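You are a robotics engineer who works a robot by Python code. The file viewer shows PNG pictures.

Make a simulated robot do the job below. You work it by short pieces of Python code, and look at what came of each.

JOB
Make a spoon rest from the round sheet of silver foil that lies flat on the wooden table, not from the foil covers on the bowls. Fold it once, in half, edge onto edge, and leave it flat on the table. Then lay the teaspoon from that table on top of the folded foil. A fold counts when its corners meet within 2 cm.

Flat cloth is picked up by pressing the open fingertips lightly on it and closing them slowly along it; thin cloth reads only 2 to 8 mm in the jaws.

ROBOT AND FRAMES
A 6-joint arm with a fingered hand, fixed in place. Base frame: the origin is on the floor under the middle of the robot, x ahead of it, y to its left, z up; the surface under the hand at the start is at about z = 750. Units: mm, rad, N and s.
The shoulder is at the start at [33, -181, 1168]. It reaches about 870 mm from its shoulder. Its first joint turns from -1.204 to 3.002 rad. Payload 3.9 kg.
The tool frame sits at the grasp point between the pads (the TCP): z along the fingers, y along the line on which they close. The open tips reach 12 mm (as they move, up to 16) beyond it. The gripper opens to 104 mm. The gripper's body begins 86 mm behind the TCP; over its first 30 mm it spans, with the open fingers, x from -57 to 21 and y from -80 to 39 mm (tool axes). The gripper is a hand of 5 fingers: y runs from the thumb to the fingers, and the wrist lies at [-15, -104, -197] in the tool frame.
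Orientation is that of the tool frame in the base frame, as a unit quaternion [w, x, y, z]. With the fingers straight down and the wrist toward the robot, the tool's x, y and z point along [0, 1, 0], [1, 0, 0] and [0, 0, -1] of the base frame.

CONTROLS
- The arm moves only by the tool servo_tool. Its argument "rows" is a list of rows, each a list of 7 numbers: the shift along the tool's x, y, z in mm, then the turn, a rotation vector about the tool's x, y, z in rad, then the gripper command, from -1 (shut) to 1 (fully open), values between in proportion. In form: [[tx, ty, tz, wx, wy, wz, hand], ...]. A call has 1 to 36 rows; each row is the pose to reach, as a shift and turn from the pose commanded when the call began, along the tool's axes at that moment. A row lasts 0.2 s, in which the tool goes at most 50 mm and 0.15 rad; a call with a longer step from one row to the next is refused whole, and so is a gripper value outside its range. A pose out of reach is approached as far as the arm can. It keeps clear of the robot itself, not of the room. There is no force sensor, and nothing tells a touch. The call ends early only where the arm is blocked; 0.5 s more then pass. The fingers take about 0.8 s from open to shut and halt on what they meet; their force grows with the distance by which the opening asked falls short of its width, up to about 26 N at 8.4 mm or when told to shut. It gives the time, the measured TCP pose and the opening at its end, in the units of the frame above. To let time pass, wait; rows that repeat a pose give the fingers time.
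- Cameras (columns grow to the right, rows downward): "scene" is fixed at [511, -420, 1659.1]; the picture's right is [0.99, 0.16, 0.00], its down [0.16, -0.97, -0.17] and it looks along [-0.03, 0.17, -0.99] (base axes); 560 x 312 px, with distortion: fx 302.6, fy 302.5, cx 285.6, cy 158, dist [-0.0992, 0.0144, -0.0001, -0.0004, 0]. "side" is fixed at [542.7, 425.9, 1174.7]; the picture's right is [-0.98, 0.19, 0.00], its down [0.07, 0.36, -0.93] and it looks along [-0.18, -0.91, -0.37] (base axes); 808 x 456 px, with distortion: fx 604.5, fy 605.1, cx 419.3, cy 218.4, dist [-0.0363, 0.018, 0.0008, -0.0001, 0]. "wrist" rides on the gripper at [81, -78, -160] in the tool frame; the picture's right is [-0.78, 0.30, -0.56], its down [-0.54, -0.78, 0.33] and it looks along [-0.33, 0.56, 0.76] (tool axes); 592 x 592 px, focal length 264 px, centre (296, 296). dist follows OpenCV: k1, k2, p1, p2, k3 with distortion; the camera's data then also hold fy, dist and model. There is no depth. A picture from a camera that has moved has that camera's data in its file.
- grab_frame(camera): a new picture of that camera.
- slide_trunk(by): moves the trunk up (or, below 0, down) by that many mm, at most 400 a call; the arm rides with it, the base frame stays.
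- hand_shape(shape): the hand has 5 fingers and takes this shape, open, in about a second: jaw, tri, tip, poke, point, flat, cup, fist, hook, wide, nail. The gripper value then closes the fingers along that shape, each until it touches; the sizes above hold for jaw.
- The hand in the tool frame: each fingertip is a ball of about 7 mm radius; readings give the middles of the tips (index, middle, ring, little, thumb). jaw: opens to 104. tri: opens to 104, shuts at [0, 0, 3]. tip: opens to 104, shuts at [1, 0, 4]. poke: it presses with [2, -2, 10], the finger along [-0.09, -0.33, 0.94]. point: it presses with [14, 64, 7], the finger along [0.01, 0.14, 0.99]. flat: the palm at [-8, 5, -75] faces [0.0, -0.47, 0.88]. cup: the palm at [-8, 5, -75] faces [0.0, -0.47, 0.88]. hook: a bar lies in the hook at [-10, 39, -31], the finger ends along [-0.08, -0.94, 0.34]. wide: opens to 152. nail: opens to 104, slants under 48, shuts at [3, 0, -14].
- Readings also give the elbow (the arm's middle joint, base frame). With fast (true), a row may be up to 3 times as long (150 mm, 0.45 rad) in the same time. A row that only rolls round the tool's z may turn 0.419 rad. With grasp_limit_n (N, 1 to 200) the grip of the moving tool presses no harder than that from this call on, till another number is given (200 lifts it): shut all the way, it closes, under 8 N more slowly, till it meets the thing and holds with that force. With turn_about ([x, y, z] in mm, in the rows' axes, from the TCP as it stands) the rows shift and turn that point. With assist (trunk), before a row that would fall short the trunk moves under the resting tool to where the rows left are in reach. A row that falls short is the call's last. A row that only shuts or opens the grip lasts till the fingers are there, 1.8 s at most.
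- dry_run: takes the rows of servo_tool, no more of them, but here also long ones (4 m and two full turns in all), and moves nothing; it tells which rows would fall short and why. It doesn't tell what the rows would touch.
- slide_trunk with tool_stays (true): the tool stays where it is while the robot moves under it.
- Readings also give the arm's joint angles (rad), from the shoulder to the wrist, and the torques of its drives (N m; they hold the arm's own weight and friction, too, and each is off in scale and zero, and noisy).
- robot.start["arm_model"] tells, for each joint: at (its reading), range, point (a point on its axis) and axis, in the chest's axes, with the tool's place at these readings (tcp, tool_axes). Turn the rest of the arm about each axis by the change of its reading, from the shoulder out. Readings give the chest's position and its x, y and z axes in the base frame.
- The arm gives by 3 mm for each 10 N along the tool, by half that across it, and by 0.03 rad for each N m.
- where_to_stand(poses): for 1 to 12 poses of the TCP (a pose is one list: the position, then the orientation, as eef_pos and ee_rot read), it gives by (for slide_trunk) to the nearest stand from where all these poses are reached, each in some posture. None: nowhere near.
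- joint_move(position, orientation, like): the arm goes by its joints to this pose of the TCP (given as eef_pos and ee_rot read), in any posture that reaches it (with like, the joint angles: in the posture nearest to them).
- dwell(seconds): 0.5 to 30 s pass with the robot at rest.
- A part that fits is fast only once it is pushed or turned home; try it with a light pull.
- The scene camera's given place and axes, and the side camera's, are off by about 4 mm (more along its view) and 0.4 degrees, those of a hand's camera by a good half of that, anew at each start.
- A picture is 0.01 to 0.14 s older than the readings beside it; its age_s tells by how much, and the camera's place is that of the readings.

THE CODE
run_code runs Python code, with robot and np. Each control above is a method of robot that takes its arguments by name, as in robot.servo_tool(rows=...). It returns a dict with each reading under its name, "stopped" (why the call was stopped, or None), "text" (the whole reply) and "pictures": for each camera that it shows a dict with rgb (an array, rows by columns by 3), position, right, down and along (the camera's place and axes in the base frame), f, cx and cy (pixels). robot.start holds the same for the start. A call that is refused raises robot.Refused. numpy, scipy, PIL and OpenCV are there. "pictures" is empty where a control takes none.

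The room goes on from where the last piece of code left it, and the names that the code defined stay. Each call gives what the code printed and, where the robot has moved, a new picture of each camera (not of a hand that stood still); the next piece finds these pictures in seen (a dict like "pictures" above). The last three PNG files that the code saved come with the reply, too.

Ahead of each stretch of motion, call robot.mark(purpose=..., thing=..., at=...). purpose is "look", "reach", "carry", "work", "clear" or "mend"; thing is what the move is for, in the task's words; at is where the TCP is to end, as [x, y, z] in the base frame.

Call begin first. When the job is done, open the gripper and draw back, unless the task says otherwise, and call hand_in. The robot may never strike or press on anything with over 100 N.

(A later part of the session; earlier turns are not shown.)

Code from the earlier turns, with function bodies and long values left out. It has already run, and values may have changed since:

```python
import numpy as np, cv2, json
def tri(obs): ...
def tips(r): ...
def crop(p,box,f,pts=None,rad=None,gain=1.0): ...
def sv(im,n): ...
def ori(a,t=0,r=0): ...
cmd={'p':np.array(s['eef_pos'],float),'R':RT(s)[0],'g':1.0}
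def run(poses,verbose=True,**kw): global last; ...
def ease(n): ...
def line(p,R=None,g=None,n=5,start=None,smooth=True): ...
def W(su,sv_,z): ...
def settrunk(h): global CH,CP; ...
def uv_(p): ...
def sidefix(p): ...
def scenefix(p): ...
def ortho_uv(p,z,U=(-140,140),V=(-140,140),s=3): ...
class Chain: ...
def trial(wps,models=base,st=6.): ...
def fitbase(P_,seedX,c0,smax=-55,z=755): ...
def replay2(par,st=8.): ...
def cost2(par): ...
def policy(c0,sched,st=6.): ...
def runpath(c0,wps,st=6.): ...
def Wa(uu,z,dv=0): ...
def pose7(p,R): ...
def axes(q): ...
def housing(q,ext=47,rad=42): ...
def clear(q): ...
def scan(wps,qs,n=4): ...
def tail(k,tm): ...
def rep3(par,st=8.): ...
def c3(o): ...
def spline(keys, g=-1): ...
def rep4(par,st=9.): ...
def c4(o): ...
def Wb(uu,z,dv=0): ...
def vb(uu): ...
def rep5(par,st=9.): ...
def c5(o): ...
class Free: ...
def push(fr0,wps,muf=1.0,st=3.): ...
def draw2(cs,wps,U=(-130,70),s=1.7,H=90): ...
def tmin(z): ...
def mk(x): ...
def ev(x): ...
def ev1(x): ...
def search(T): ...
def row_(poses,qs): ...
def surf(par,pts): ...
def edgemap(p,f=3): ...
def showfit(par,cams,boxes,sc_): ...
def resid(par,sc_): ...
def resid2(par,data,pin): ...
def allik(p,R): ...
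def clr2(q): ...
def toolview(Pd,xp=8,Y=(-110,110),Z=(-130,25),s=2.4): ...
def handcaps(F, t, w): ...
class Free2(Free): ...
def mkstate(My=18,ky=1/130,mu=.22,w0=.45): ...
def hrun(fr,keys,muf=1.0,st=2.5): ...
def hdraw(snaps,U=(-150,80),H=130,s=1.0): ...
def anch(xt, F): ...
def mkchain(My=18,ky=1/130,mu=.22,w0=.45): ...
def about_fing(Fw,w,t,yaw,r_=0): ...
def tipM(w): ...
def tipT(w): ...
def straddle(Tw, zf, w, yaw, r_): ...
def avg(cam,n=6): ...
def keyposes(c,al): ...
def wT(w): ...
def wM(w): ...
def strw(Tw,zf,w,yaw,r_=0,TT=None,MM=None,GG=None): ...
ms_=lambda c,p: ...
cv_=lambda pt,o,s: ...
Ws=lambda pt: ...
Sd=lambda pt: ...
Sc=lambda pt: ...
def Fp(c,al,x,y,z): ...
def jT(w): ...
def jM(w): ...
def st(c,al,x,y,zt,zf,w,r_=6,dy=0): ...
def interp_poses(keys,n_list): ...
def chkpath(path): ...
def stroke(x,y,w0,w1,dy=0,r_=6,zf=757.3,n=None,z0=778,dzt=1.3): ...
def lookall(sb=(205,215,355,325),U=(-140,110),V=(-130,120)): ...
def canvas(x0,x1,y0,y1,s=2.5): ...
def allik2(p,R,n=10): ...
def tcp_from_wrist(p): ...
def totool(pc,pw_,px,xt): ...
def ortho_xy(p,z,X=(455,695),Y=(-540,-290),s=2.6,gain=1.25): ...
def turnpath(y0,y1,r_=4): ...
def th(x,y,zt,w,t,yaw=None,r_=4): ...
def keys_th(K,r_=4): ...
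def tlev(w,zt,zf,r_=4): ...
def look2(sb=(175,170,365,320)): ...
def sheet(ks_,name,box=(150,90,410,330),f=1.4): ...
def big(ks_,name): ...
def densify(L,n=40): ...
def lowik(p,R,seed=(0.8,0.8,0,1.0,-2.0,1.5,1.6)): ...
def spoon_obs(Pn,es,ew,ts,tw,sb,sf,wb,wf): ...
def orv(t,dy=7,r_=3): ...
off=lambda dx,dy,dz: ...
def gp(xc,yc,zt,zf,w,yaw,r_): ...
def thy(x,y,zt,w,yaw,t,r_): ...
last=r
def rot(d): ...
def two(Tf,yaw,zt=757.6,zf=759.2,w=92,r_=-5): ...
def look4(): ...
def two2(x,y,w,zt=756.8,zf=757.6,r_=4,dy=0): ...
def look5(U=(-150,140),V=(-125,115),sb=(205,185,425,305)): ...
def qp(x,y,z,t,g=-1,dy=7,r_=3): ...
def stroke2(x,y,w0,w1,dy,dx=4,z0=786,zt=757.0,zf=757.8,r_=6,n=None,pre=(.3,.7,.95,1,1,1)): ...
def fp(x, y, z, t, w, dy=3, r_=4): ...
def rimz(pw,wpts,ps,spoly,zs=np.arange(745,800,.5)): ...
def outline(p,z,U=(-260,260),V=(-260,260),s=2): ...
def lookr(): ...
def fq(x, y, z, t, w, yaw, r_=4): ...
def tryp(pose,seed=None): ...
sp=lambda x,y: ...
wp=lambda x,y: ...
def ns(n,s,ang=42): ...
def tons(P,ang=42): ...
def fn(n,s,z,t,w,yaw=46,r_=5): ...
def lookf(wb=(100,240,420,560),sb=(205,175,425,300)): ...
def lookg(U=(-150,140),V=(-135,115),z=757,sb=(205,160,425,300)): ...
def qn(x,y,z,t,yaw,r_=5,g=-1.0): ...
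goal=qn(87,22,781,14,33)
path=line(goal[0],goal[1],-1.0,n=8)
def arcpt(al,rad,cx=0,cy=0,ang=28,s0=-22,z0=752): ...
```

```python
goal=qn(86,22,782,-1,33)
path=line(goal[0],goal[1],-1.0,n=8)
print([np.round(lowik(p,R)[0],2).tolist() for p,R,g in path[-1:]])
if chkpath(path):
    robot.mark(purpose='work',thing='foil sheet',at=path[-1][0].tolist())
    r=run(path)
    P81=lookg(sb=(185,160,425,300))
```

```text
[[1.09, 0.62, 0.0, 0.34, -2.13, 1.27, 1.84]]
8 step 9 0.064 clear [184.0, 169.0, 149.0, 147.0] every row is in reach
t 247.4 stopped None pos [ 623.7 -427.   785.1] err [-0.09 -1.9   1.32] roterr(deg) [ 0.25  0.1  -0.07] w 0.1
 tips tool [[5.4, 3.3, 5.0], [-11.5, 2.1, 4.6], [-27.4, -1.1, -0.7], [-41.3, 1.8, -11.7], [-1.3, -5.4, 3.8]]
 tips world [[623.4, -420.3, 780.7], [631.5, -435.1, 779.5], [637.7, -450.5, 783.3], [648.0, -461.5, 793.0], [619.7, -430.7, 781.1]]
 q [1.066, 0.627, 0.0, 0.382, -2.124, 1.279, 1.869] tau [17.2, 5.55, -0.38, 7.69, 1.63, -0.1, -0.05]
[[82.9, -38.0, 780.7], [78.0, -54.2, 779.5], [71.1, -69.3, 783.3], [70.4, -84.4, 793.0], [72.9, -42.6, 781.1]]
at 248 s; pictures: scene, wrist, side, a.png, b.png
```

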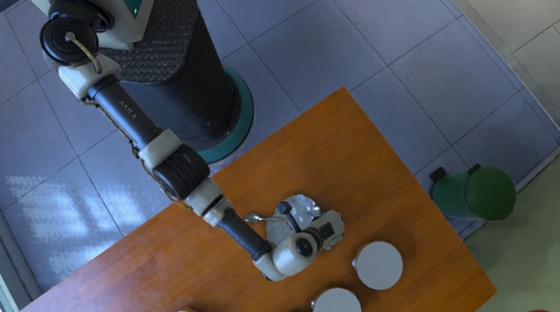

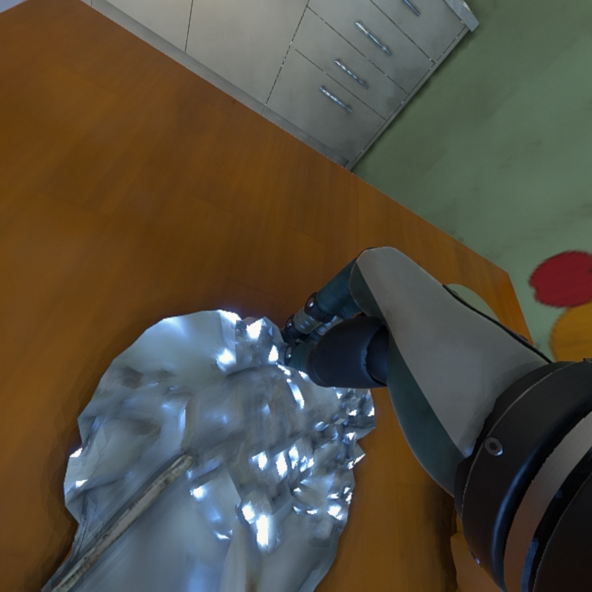

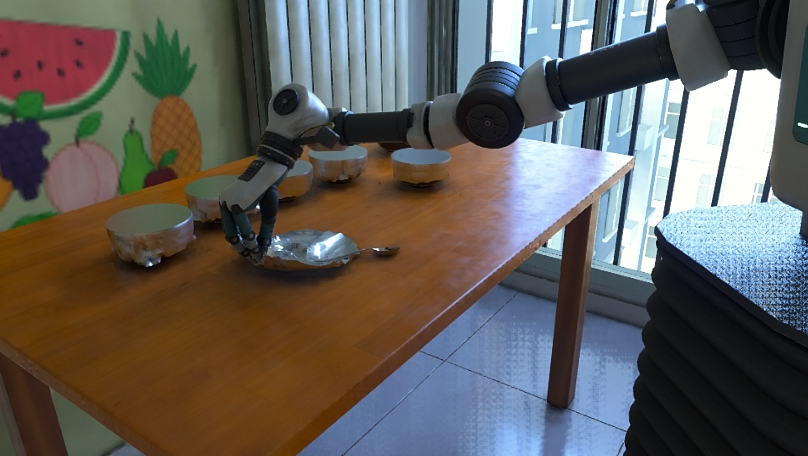

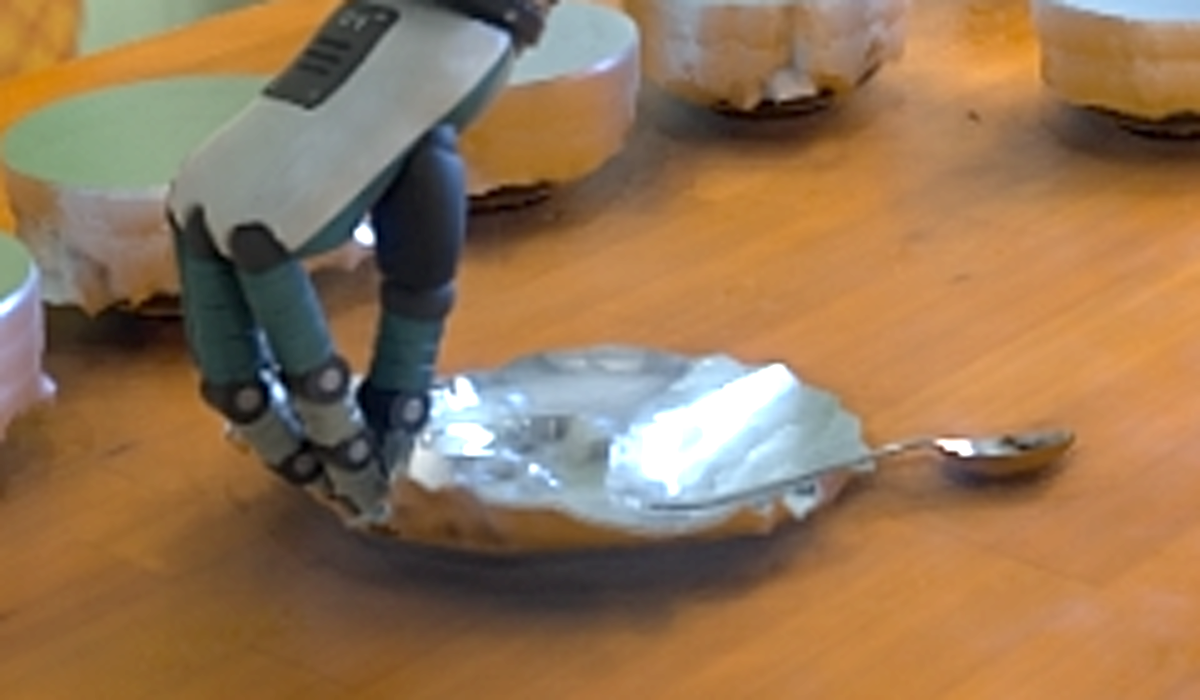

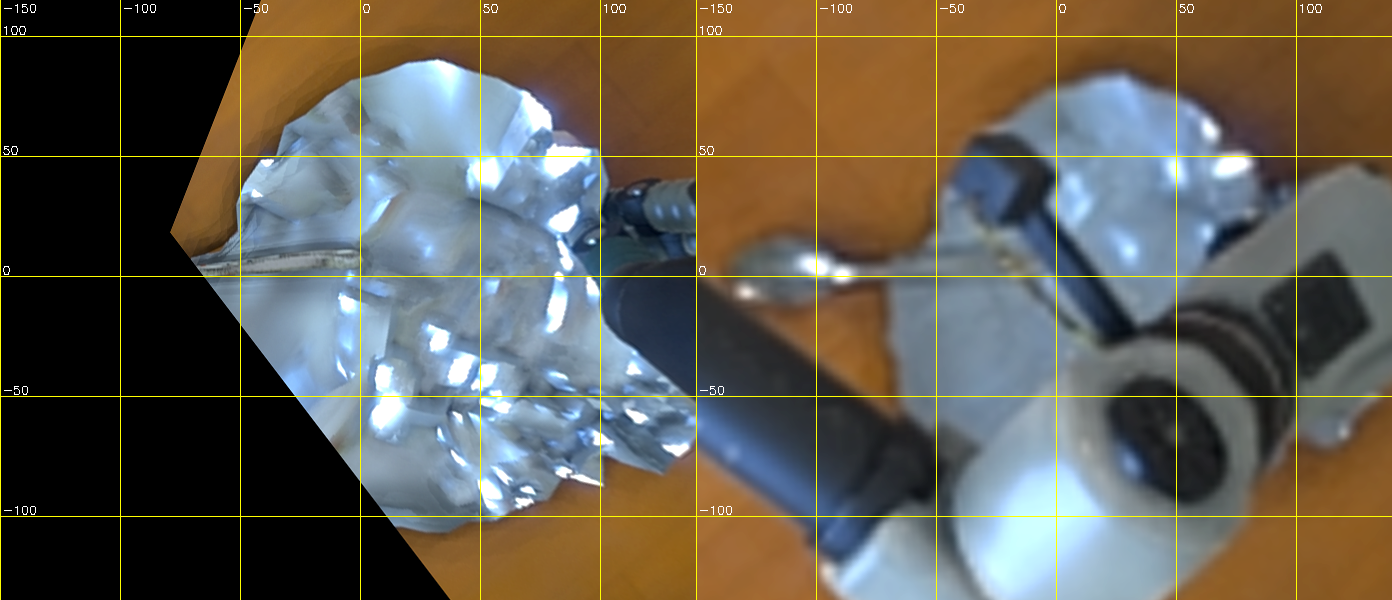

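```python
ANG=30;S0=-24
def ap(al,rad,t,cn=10,yaw=33,s0=None):
    n=cn+rad*np.cos(np.radians(al));z=752+rad*np.sin(np.radians(al));x,y=ns(n,S0 if s0 is None else s0,ANG);return qn(x,y,z,t,yaw)
als=21.7+(78-21.7)*ease(9)
path=[ap(al,np.interp(al,[21.7,45,78],[81.3,84,84]),np.interp(al,[21.7,50,78],[-1,4,2])) for al in als]
print(np.round(tons(uv_(np.array([p for p,R,g in path])),ANG)))
def lookg(U=(-150,140),V=(-135,115),z=757,sb=(205,160,425,300)):
    Pn={c:avg(c,3) for c in ('side','wrist','scene')};T=tips(last)
    print(np.round(tons(uv_(T),ANG),1).tolist())
    sv(crop(sidefix(Pn['side']),sb,5,None,7,1.6),'a')
    sv(np.hstack([ortho_uv(Pn['wrist'],z,U,V,2.4),ortho_uv(scenefix(Pn['scene']),z,U,V,2.4)]),'b');return Pn
if chkpath(path):
    robot.mark(purpose='work',thing='foil sheet',at=path[-1][0].tolist())
    r=run(path)
    P82=lookg(sb=(205,150,425,300))
```

```text
[[ 86. -24. 786.]
 [ 83. -24. 793.]
 [ 78. -24. 803.]
 [ 71. -24. 813.]
 [ 60. -24. 822.]
 [ 49. -24. 829.]
 [ 39. -24. 833.]
 [ 32. -24. 835.]
 [ 29. -24. 836.]]
9 step 14 0.027 clear [150.0, 188.0, 187.0, 185.0] every row is in reach
t 250.2 stopped None pos [ 574.3 -457.9  835.3] err [-1.6  -0.43 -0.65] roterr(deg) [ 0.12  0.11 -0.1 ] w 0.1
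 tips tool [[5.0, 4.8, 5.7], [-11.5, 2.1, 4.6], [-27.4, -1.1, -0.7], [-41.3, 1.8, -11.7], [-0.3, -6.4, 4.0]]
 tips world [[575.2, -450.8, 829.9], [581.9, -466.1, 829.6], [588.2, -481.5, 833.6], [599.0, -492.2, 843.2], [568.8, -461.4, 831.5]]
 q [0.918, 0.766, 0.0, 0.735, -2.056, 1.475, 2.058] tau [15.28, 8.16, -0.32, 6.83, 1.6, -0.3, -0.13]
[[32.0, -18.3, 829.9], [29.0, -34.8, 829.6], [25.6, -51.0, 833.6], [28.6, -65.9, 843.2], [20.8, -23.5, 831.5]]
at 250 s; pictures: scene, wrist, side, a.png, b.png
```

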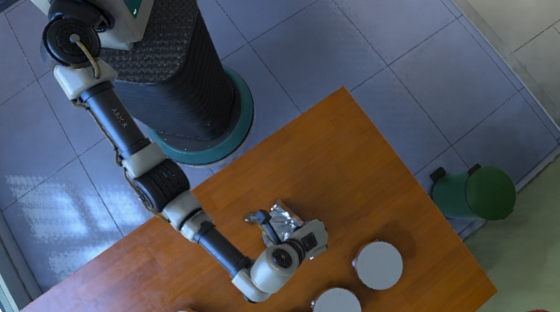

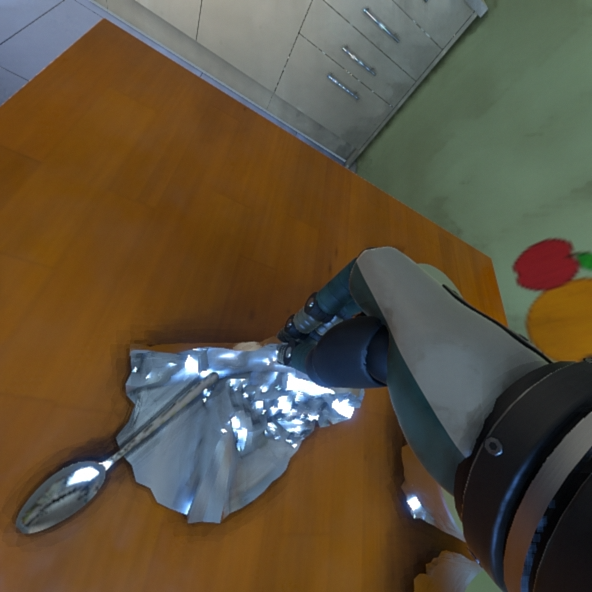

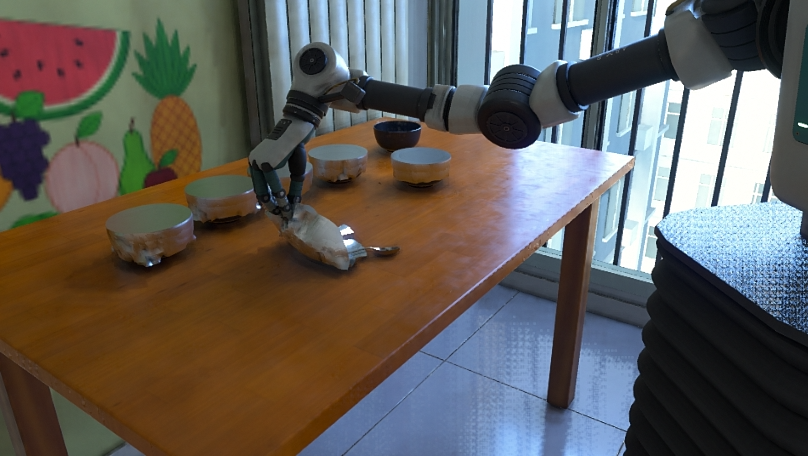

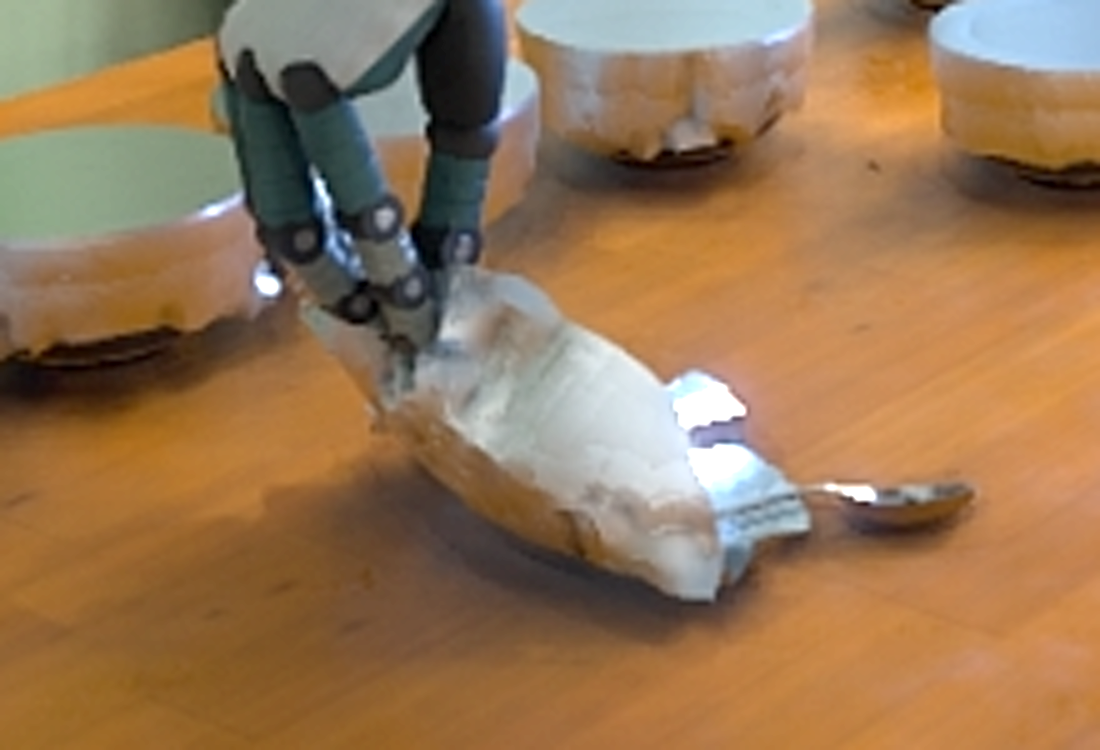

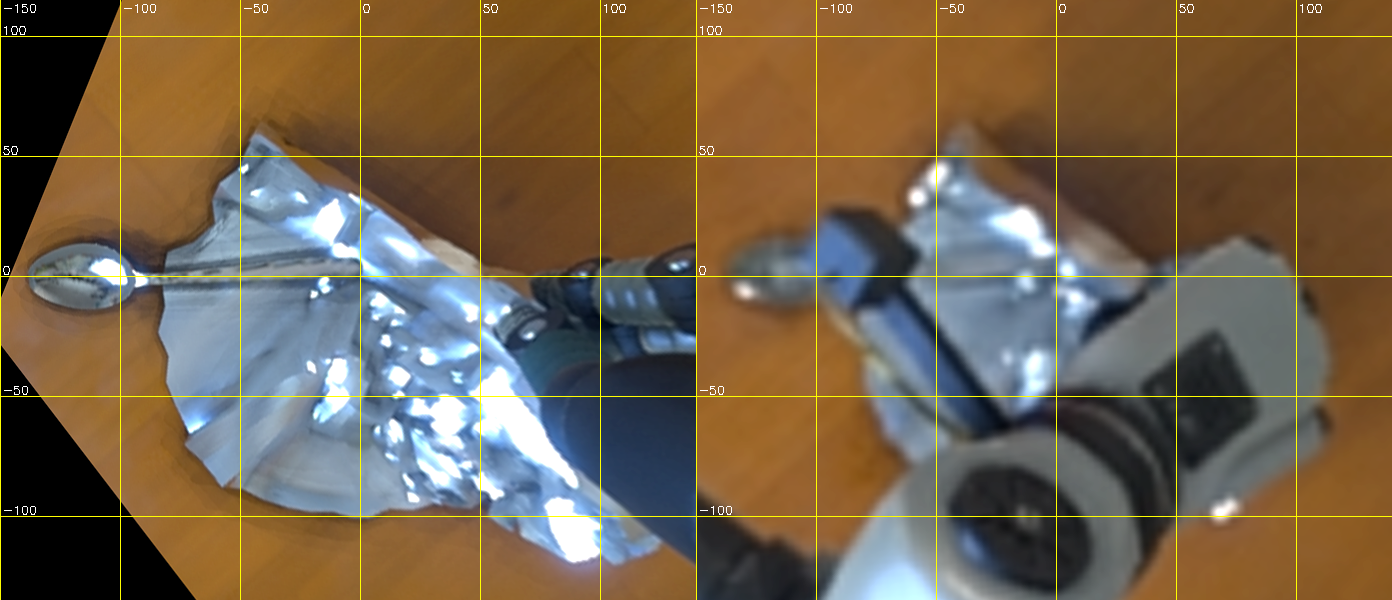

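```python
pw=avg('wrist',6);psf=sidefix(avg('side',10))
sv(crop(pw,(90,310,400,550),4,None,7,1.3),'a')
sv(crop(psf,(260,190,410,285),8,None,7,1.6),'b')
print(tons(uv_(pw['position']),ANG),uv_(pw['position']))
```

```text
[[ -44.11   42.8  1004.9 ]] [[ -59.6    15.01 1004.9 ]]
at 250 s; pictures: a.png, b.png
```

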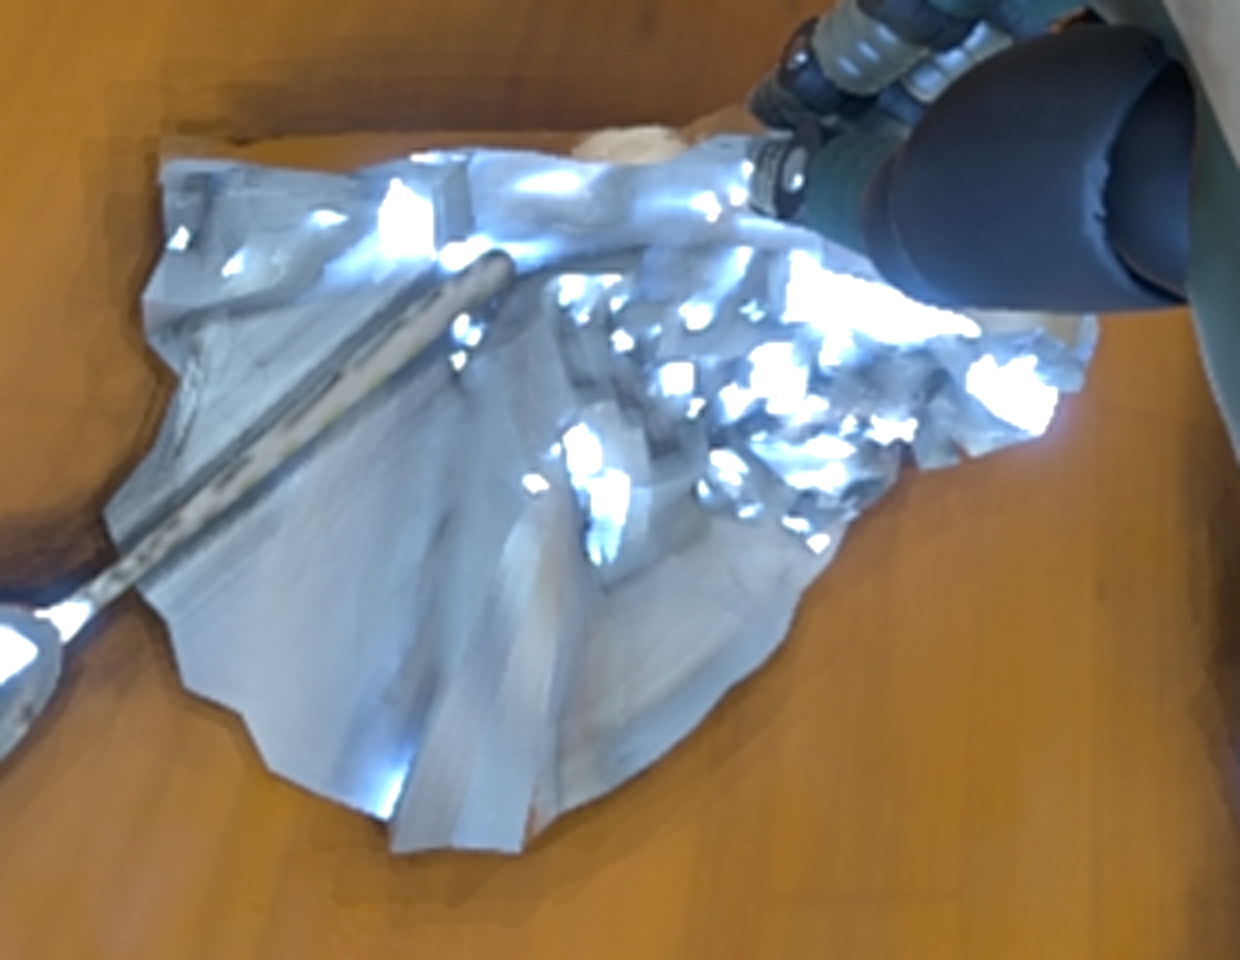

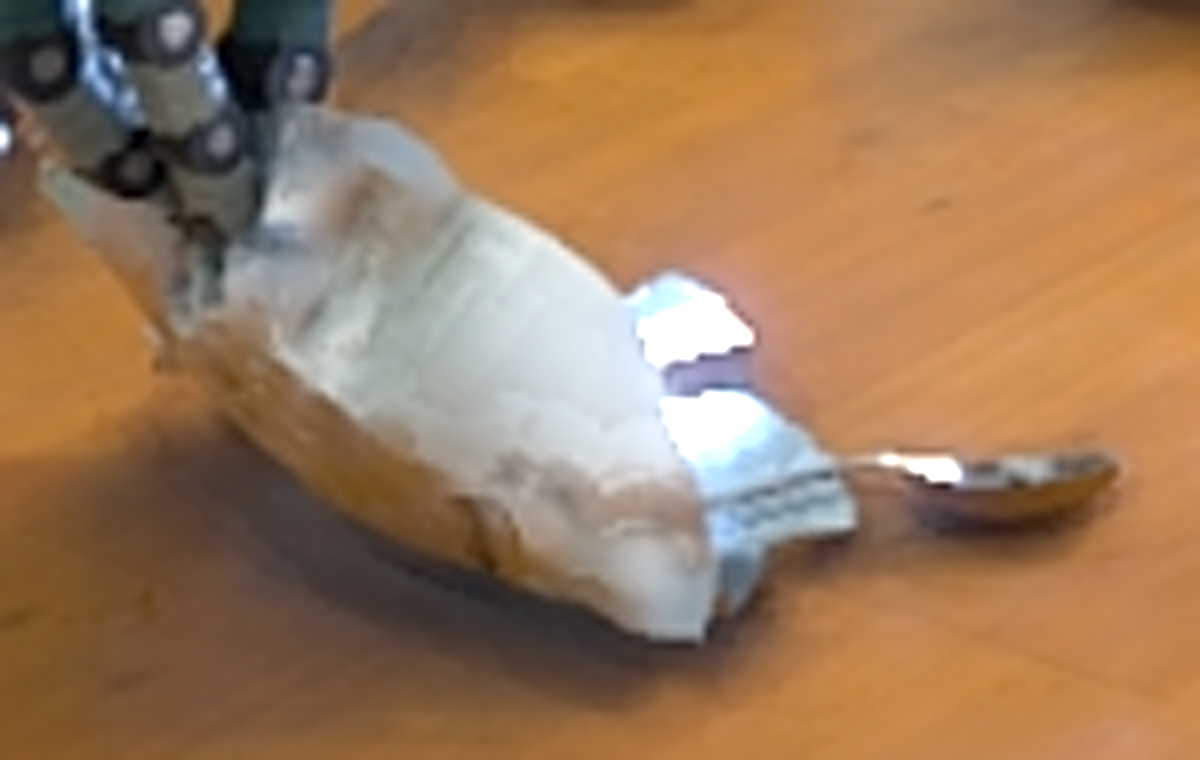

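```python
sp=lambda x,y:(260+x/8-.5,190+y/8-.5);wp=lambda x,y:(90+x/4-.5,310+y/4-.5)
for nm,w_,s_ in [('tipA',(1097,320),(45,175)),('tipB',(1082,390),(45,175)),('tipC',(1045,432),(45,175)),('tipC2',(1045,432),(160,360)),('spike',(925,470),(160,360)),('leftcorner',(162,140),(700,640)),('leftcorner2',(162,160),(715,560)),('ridge1',(392,852),(752,340)),('ridge2',(522,852),(672,275)),('front',(105,515),(857,528))]:
    X,e=tri([(pw,[wp(*w_)]),(psf,[sp(*s_)])]);print(nm,np.round(uv_(X)[0],1),np.round(tons(uv_(X),ANG)[0],1),e)
poly=[sp(*q) for q in [(700,640),(650,638),(600,610),(490,572),(400,535),(300,480),(220,405),(160,365),(130,290),(75,225),(42,180),(60,165),(300,105),(390,120),(460,190),(560,240),(625,295),(672,275),(720,295),(755,340),(750,390),(840,465),(857,528),(770,545),(750,600)]]
rimz(pw,[wp(*q) for q in [(1097,320),(1082,390),(1045,432),(970,458),(925,470),(895,480),(820,565),(785,640),(700,720),(600,798),(535,835)]],psf,poly,zs=np.arange(745,860,.5))
```

```text
tipA [ 75.7 -78.9 815. ] [  26.1 -106.2  815. ] [5.0, 5.0]
tipB [ 72.8 -93.2 806.4] [  16.4 -117.1  806.4] [0.7, 0.7]
tipC [ 68.5 -98.4 800.6] [  10.1 -119.5  800.6] [4.9, 4.9]
tipC2 [  64.4 -103.8  768.4] [   3.9 -122.1  768.4] [16.0, 16.0]
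spike [ 52.7 -99.4 759.2] [  -4.1 -112.5  759.2] [0.4, 0.4]
leftcorner [-40.7  63.2 760. ] [ -3.7  75.1 760. ] [1.3, 1.3]
leftcorner2 [-44.3  57.3 773.5] [ -9.7  71.7 773.5] [0.5, 0.5]
ridge1 [-71.8 -68.2 763. ] [-96.3 -23.1 763. ] [1.1, 1.1]
ridge2 [-56.7 -80.9 774.4] [-89.6 -41.7 774.4] [0.8, 0.8]
front [-79.9   9.1 753.5] [-64.7  47.9 753.5] [0.9, 0.9]
[] -6.3
[] -0.9
[[68.0, -100.0, 792.0, 'in'], [57.0, -90.0, 811.0, 'out']] 4.1
[[57.0, -99.0, 775.0, 'in'], [34.0, -77.0, 820.0, 'out']] 9.9
[[53.0, -99.0, 760.0, 'in'], [23.0, -69.0, 824.0, 'out']] 13.3
[[48.0, -98.0, 754.0, 'in'], [17.0, -66.0, 826.0, 'out']] 15.8
[[0.0, -69.0, 817.0, 'out']] 20.0
[[-8.0, -79.0, 804.0, 'out']] 20.5
[[-25.0, -83.0, 789.0, 'out']] 18.9
[[-43.0, -86.0, 772.0, 'out']] 10.8
[[-55.0, -81.0, 774.0, 'out']] 11.1
at 250 s; pictures: none, as the robot has not moved
```

```python
als=73+(132-73)*ease(9)
path=[ap(al,np.interp(al,[73,100,132],[83,81,78]),np.interp(al,[73,132],[2,-14]),cn=2) for al in als]
print(np.round(tons(uv_(np.array([p for p,R,g in path])),ANG)).tolist())
if chkpath(path):
    robot.mark(purpose='work',thing='foil sheet',at=path[-1][0].tolist())
    r=run(path)
    P83=lookg(sb=(235,160,435,300))
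```

```text
[[25.0, -24.0, 834.0], [17.0, -24.0, 835.0], [6.0, -24.0, 836.0], [-8.0, -24.0, 834.0], [-21.0, -24.0, 830.0], [-33.0, -24.0, 825.0], [-42.0, -24.0, 819.0], [-48.0, -24.0, 814.0], [-50.0, -24.0, 812.0]]
9 step 14 0.046 clear [182.0, 172.0, 149.0, 135.0] every row is in reach
t 252.4 stopped None pos [ 509.5 -503.4  813.1] err [-1.1  -1.9   1.47] roterr(deg) [ 0.14 -0.07  0.05] w 0.1
 tips tool [[5.1, 3.4, 5.1], [-11.5, 2.1, 4.6], [-27.4, -1.1, -0.7], [-41.3, 1.8, -11.7], [-0.3, -6.4, 4.0]]
 tips world [[510.2, -496.3, 809.4], [518.4, -510.8, 808.2], [523.9, -526.7, 811.2], [532.3, -538.9, 821.3], [505.1, -506.2, 807.6]]
 q [0.496, 0.96, 0.0, 0.833, -1.389, 1.269, 1.817] tau [11.08, 12.24, -0.34, 4.35, 1.54, -0.08, -0.12]
[[-47.3, -19.7, 809.4], [-48.6, -36.3, 808.2], [-53.0, -52.5, 811.2], [-52.8, -67.4, 821.3], [-57.1, -25.0, 807.6]]
at 252 s; pictures: scene, wrist, side, a.png, b.png
```

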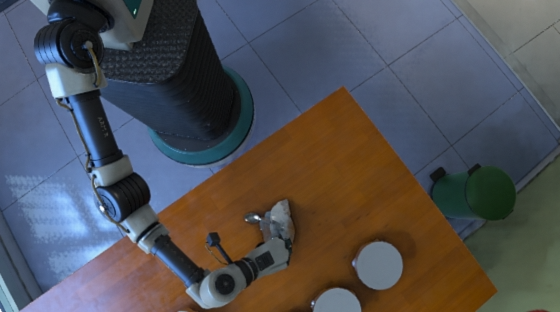

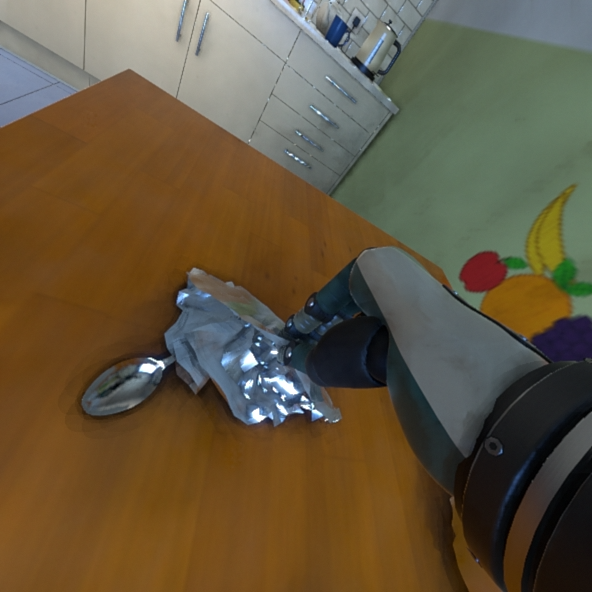

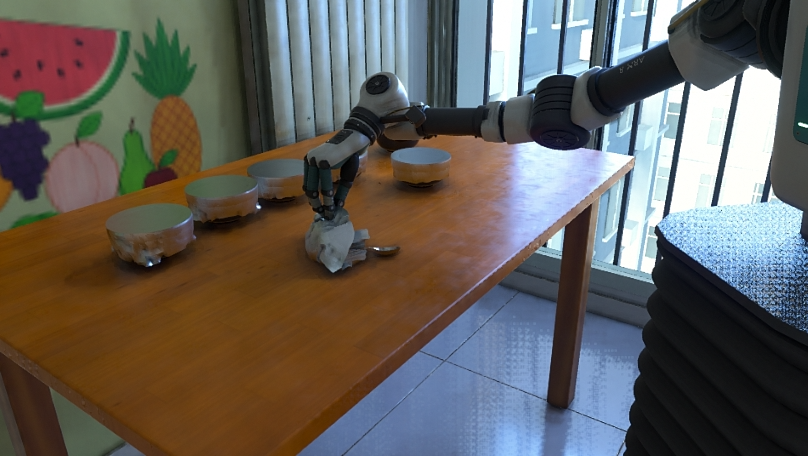

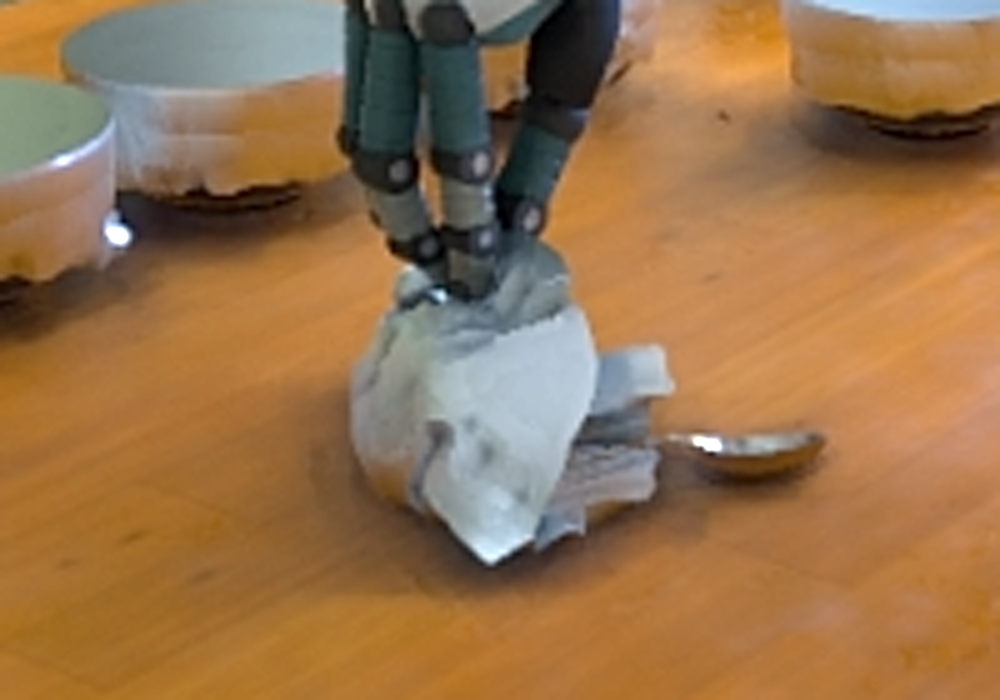

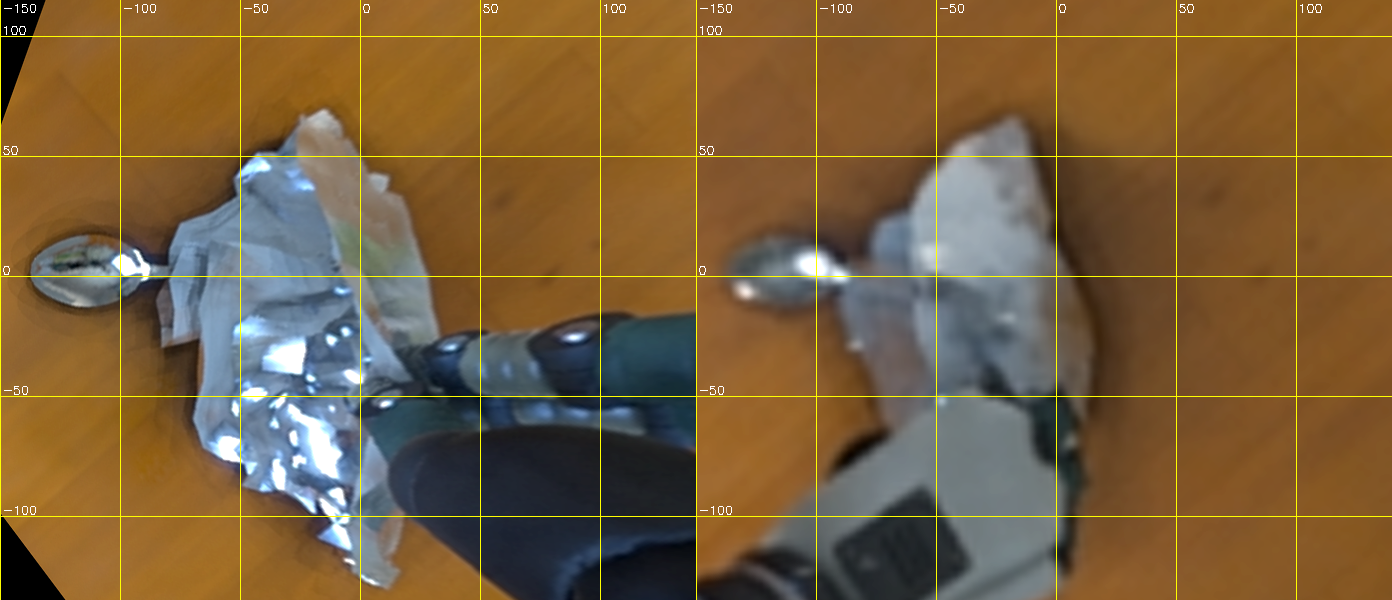

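```python
pw=avg('wrist',8);psf=sidefix(avg('side',12));psc=scenefix(avg('scene',12))
sv(crop(pw,(140,255,360,440),6,None,7,1.5),'a')
sv(crop(psf,(290,195,410,285),10,None,7,1.7),'b')
sv(ortho_uv(psc,770,(-150,60),(-140,90),4.5),'c')
print(tons(uv_(pw['position']),ANG),uv_(pw['position']))
```

```text
[[-165.78   43.57  955.1 ]] [[-165.36  -45.16  955.1 ]]
at 252 s; pictures: a.png, b.png, c.png
```

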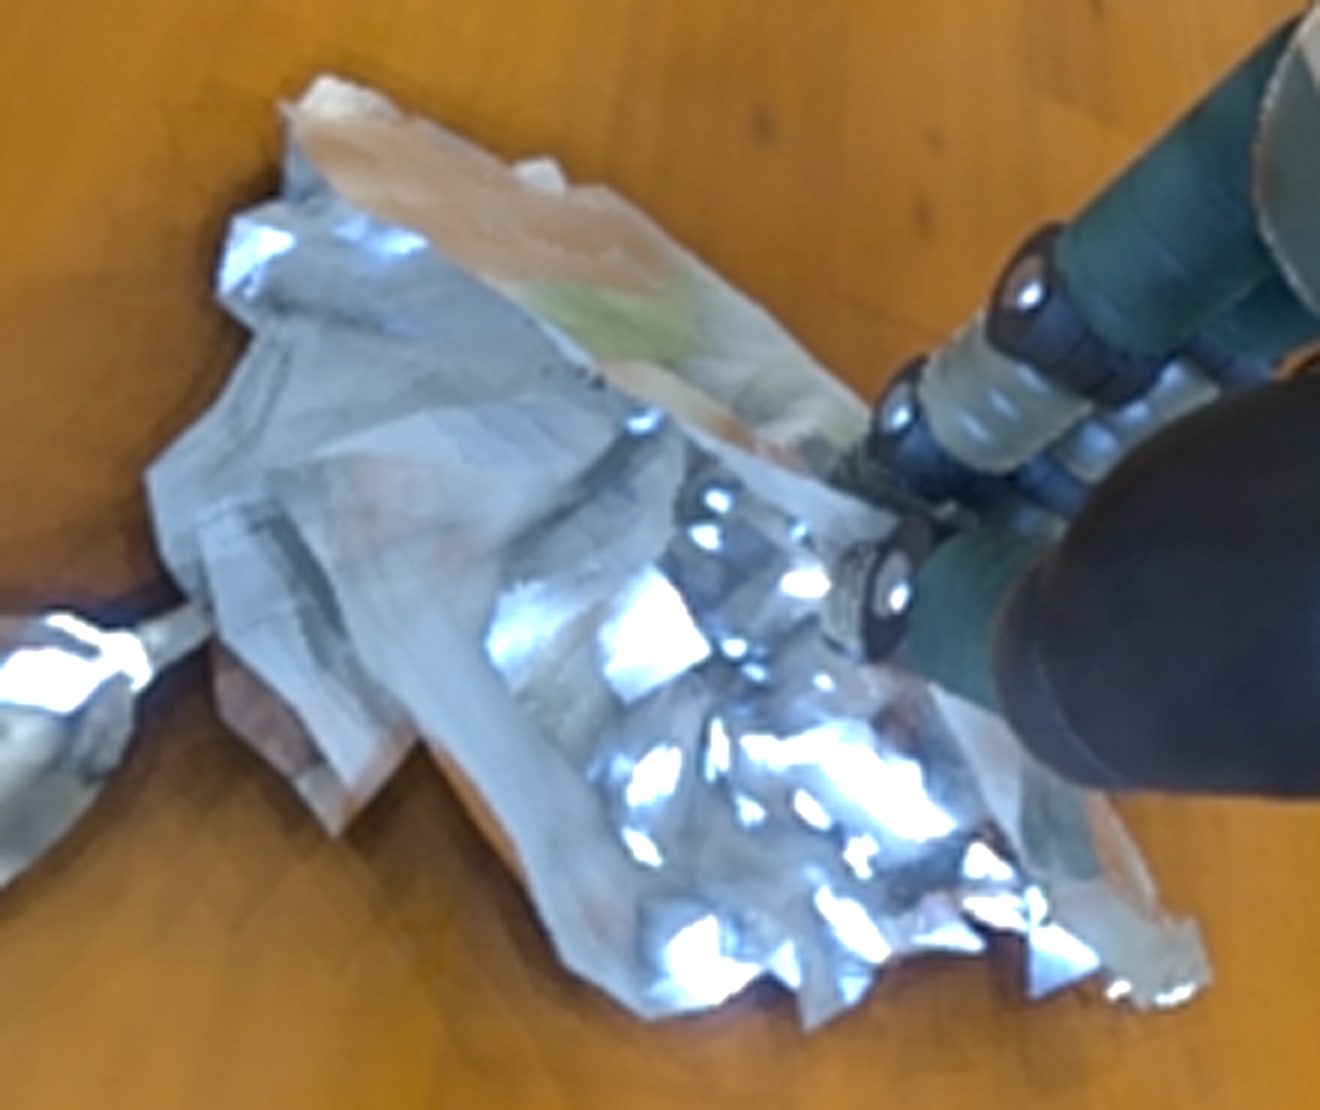

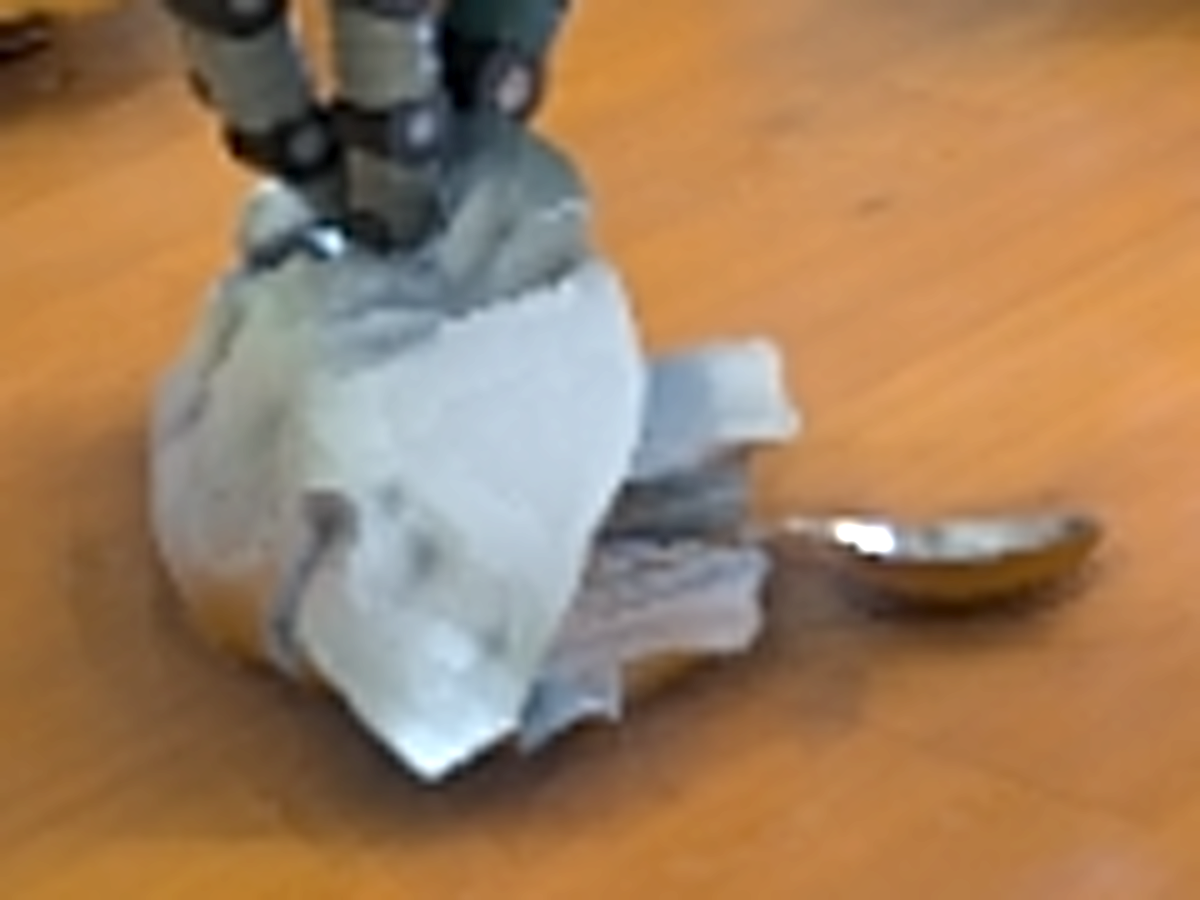

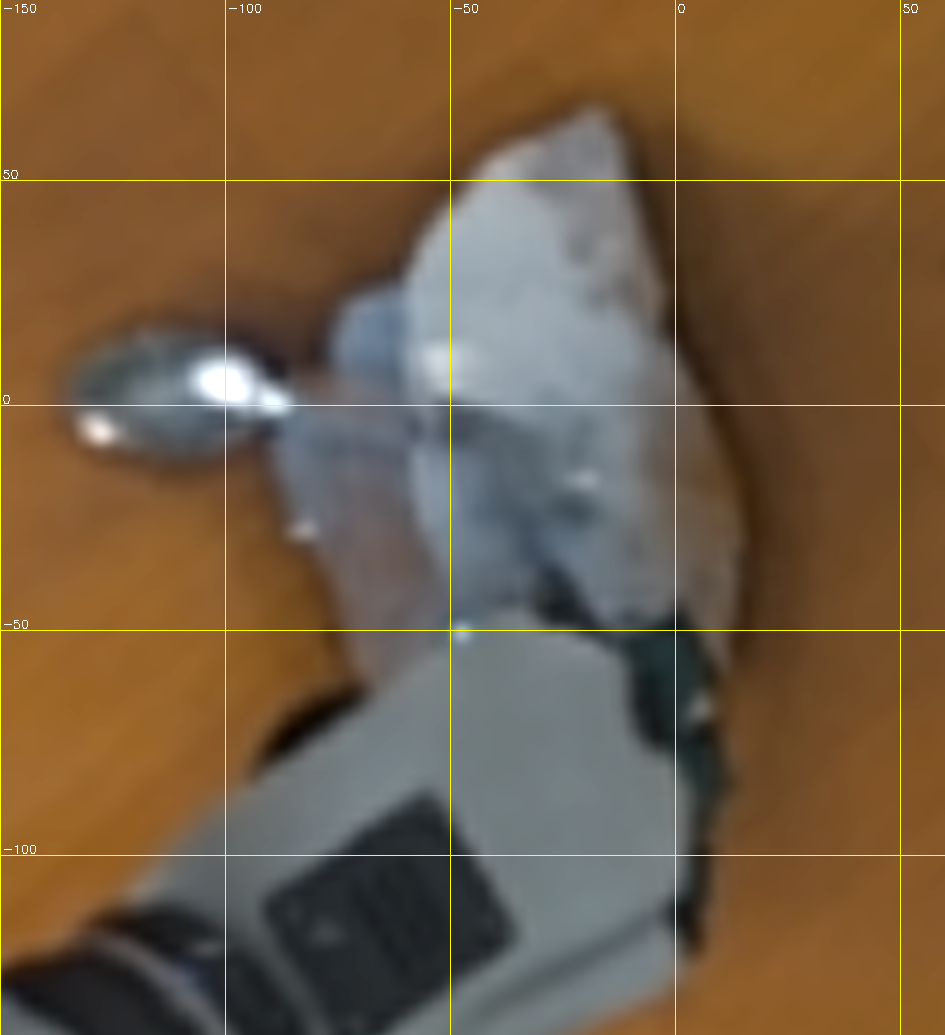

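```python
pts=np.array([[-32,-47,810,-14],[-20,-45,822,-10],[-2,-42,831,-5],[18,-37,834,0],[34,-32,832,2]])
k=ease(8)*4
path=[qn(*[np.interp(kk,range(5),pts[:,j]) for j in range(4)],33) for kk in k]
if chkpath(path):
    robot.mark(purpose='mend',thing='foil sheet',at=path[-1][0].tolist())
    r=run(path)
    P84=lookg(sb=(225,150,435,300))
    sv(crop(P84['wrist'],(60,290,400,560),3.5 if False else 4,None,7,1.4),'c')
```

```text
8 step 16 0.064 clear [140.0, 177.0, 197.0, 198.0] every row is in reach
t 254.4 stopped None pos [ 576.2 -483.1  835.5] err [ 0.34 -0.62  1.72] roterr(deg) [ 0.44  0.2  -0.01] w 0.1
 tips tool [[5.1, 5.1, 4.5], [-11.5, 2.1, 4.6], [-27.4, -1.1, -0.7], [-41.3, 1.8, -11.7], [0.6, -4.9, 3.9]]
 tips world [[577.4, -475.8, 831.3], [583.8, -491.3, 829.8], [590.1, -506.7, 833.6], [600.9, -517.4, 843.1], [571.5, -485.0, 831.8]]
 q [1.007, 0.775, 0.0, 0.569, -2.087, 1.468, 1.948] tau [15.25, 7.32, -0.3, 7.19, 1.55, -0.16, -0.09]
[[19.8, -40.2, 831.3], [16.5, -56.7, 829.8], [13.2, -73.0, 833.6], [16.1, -87.9, 843.1], [9.8, -44.6, 831.8]]
at 254 s; pictures: scene, wrist, side, a.png, b.png, c.png
```

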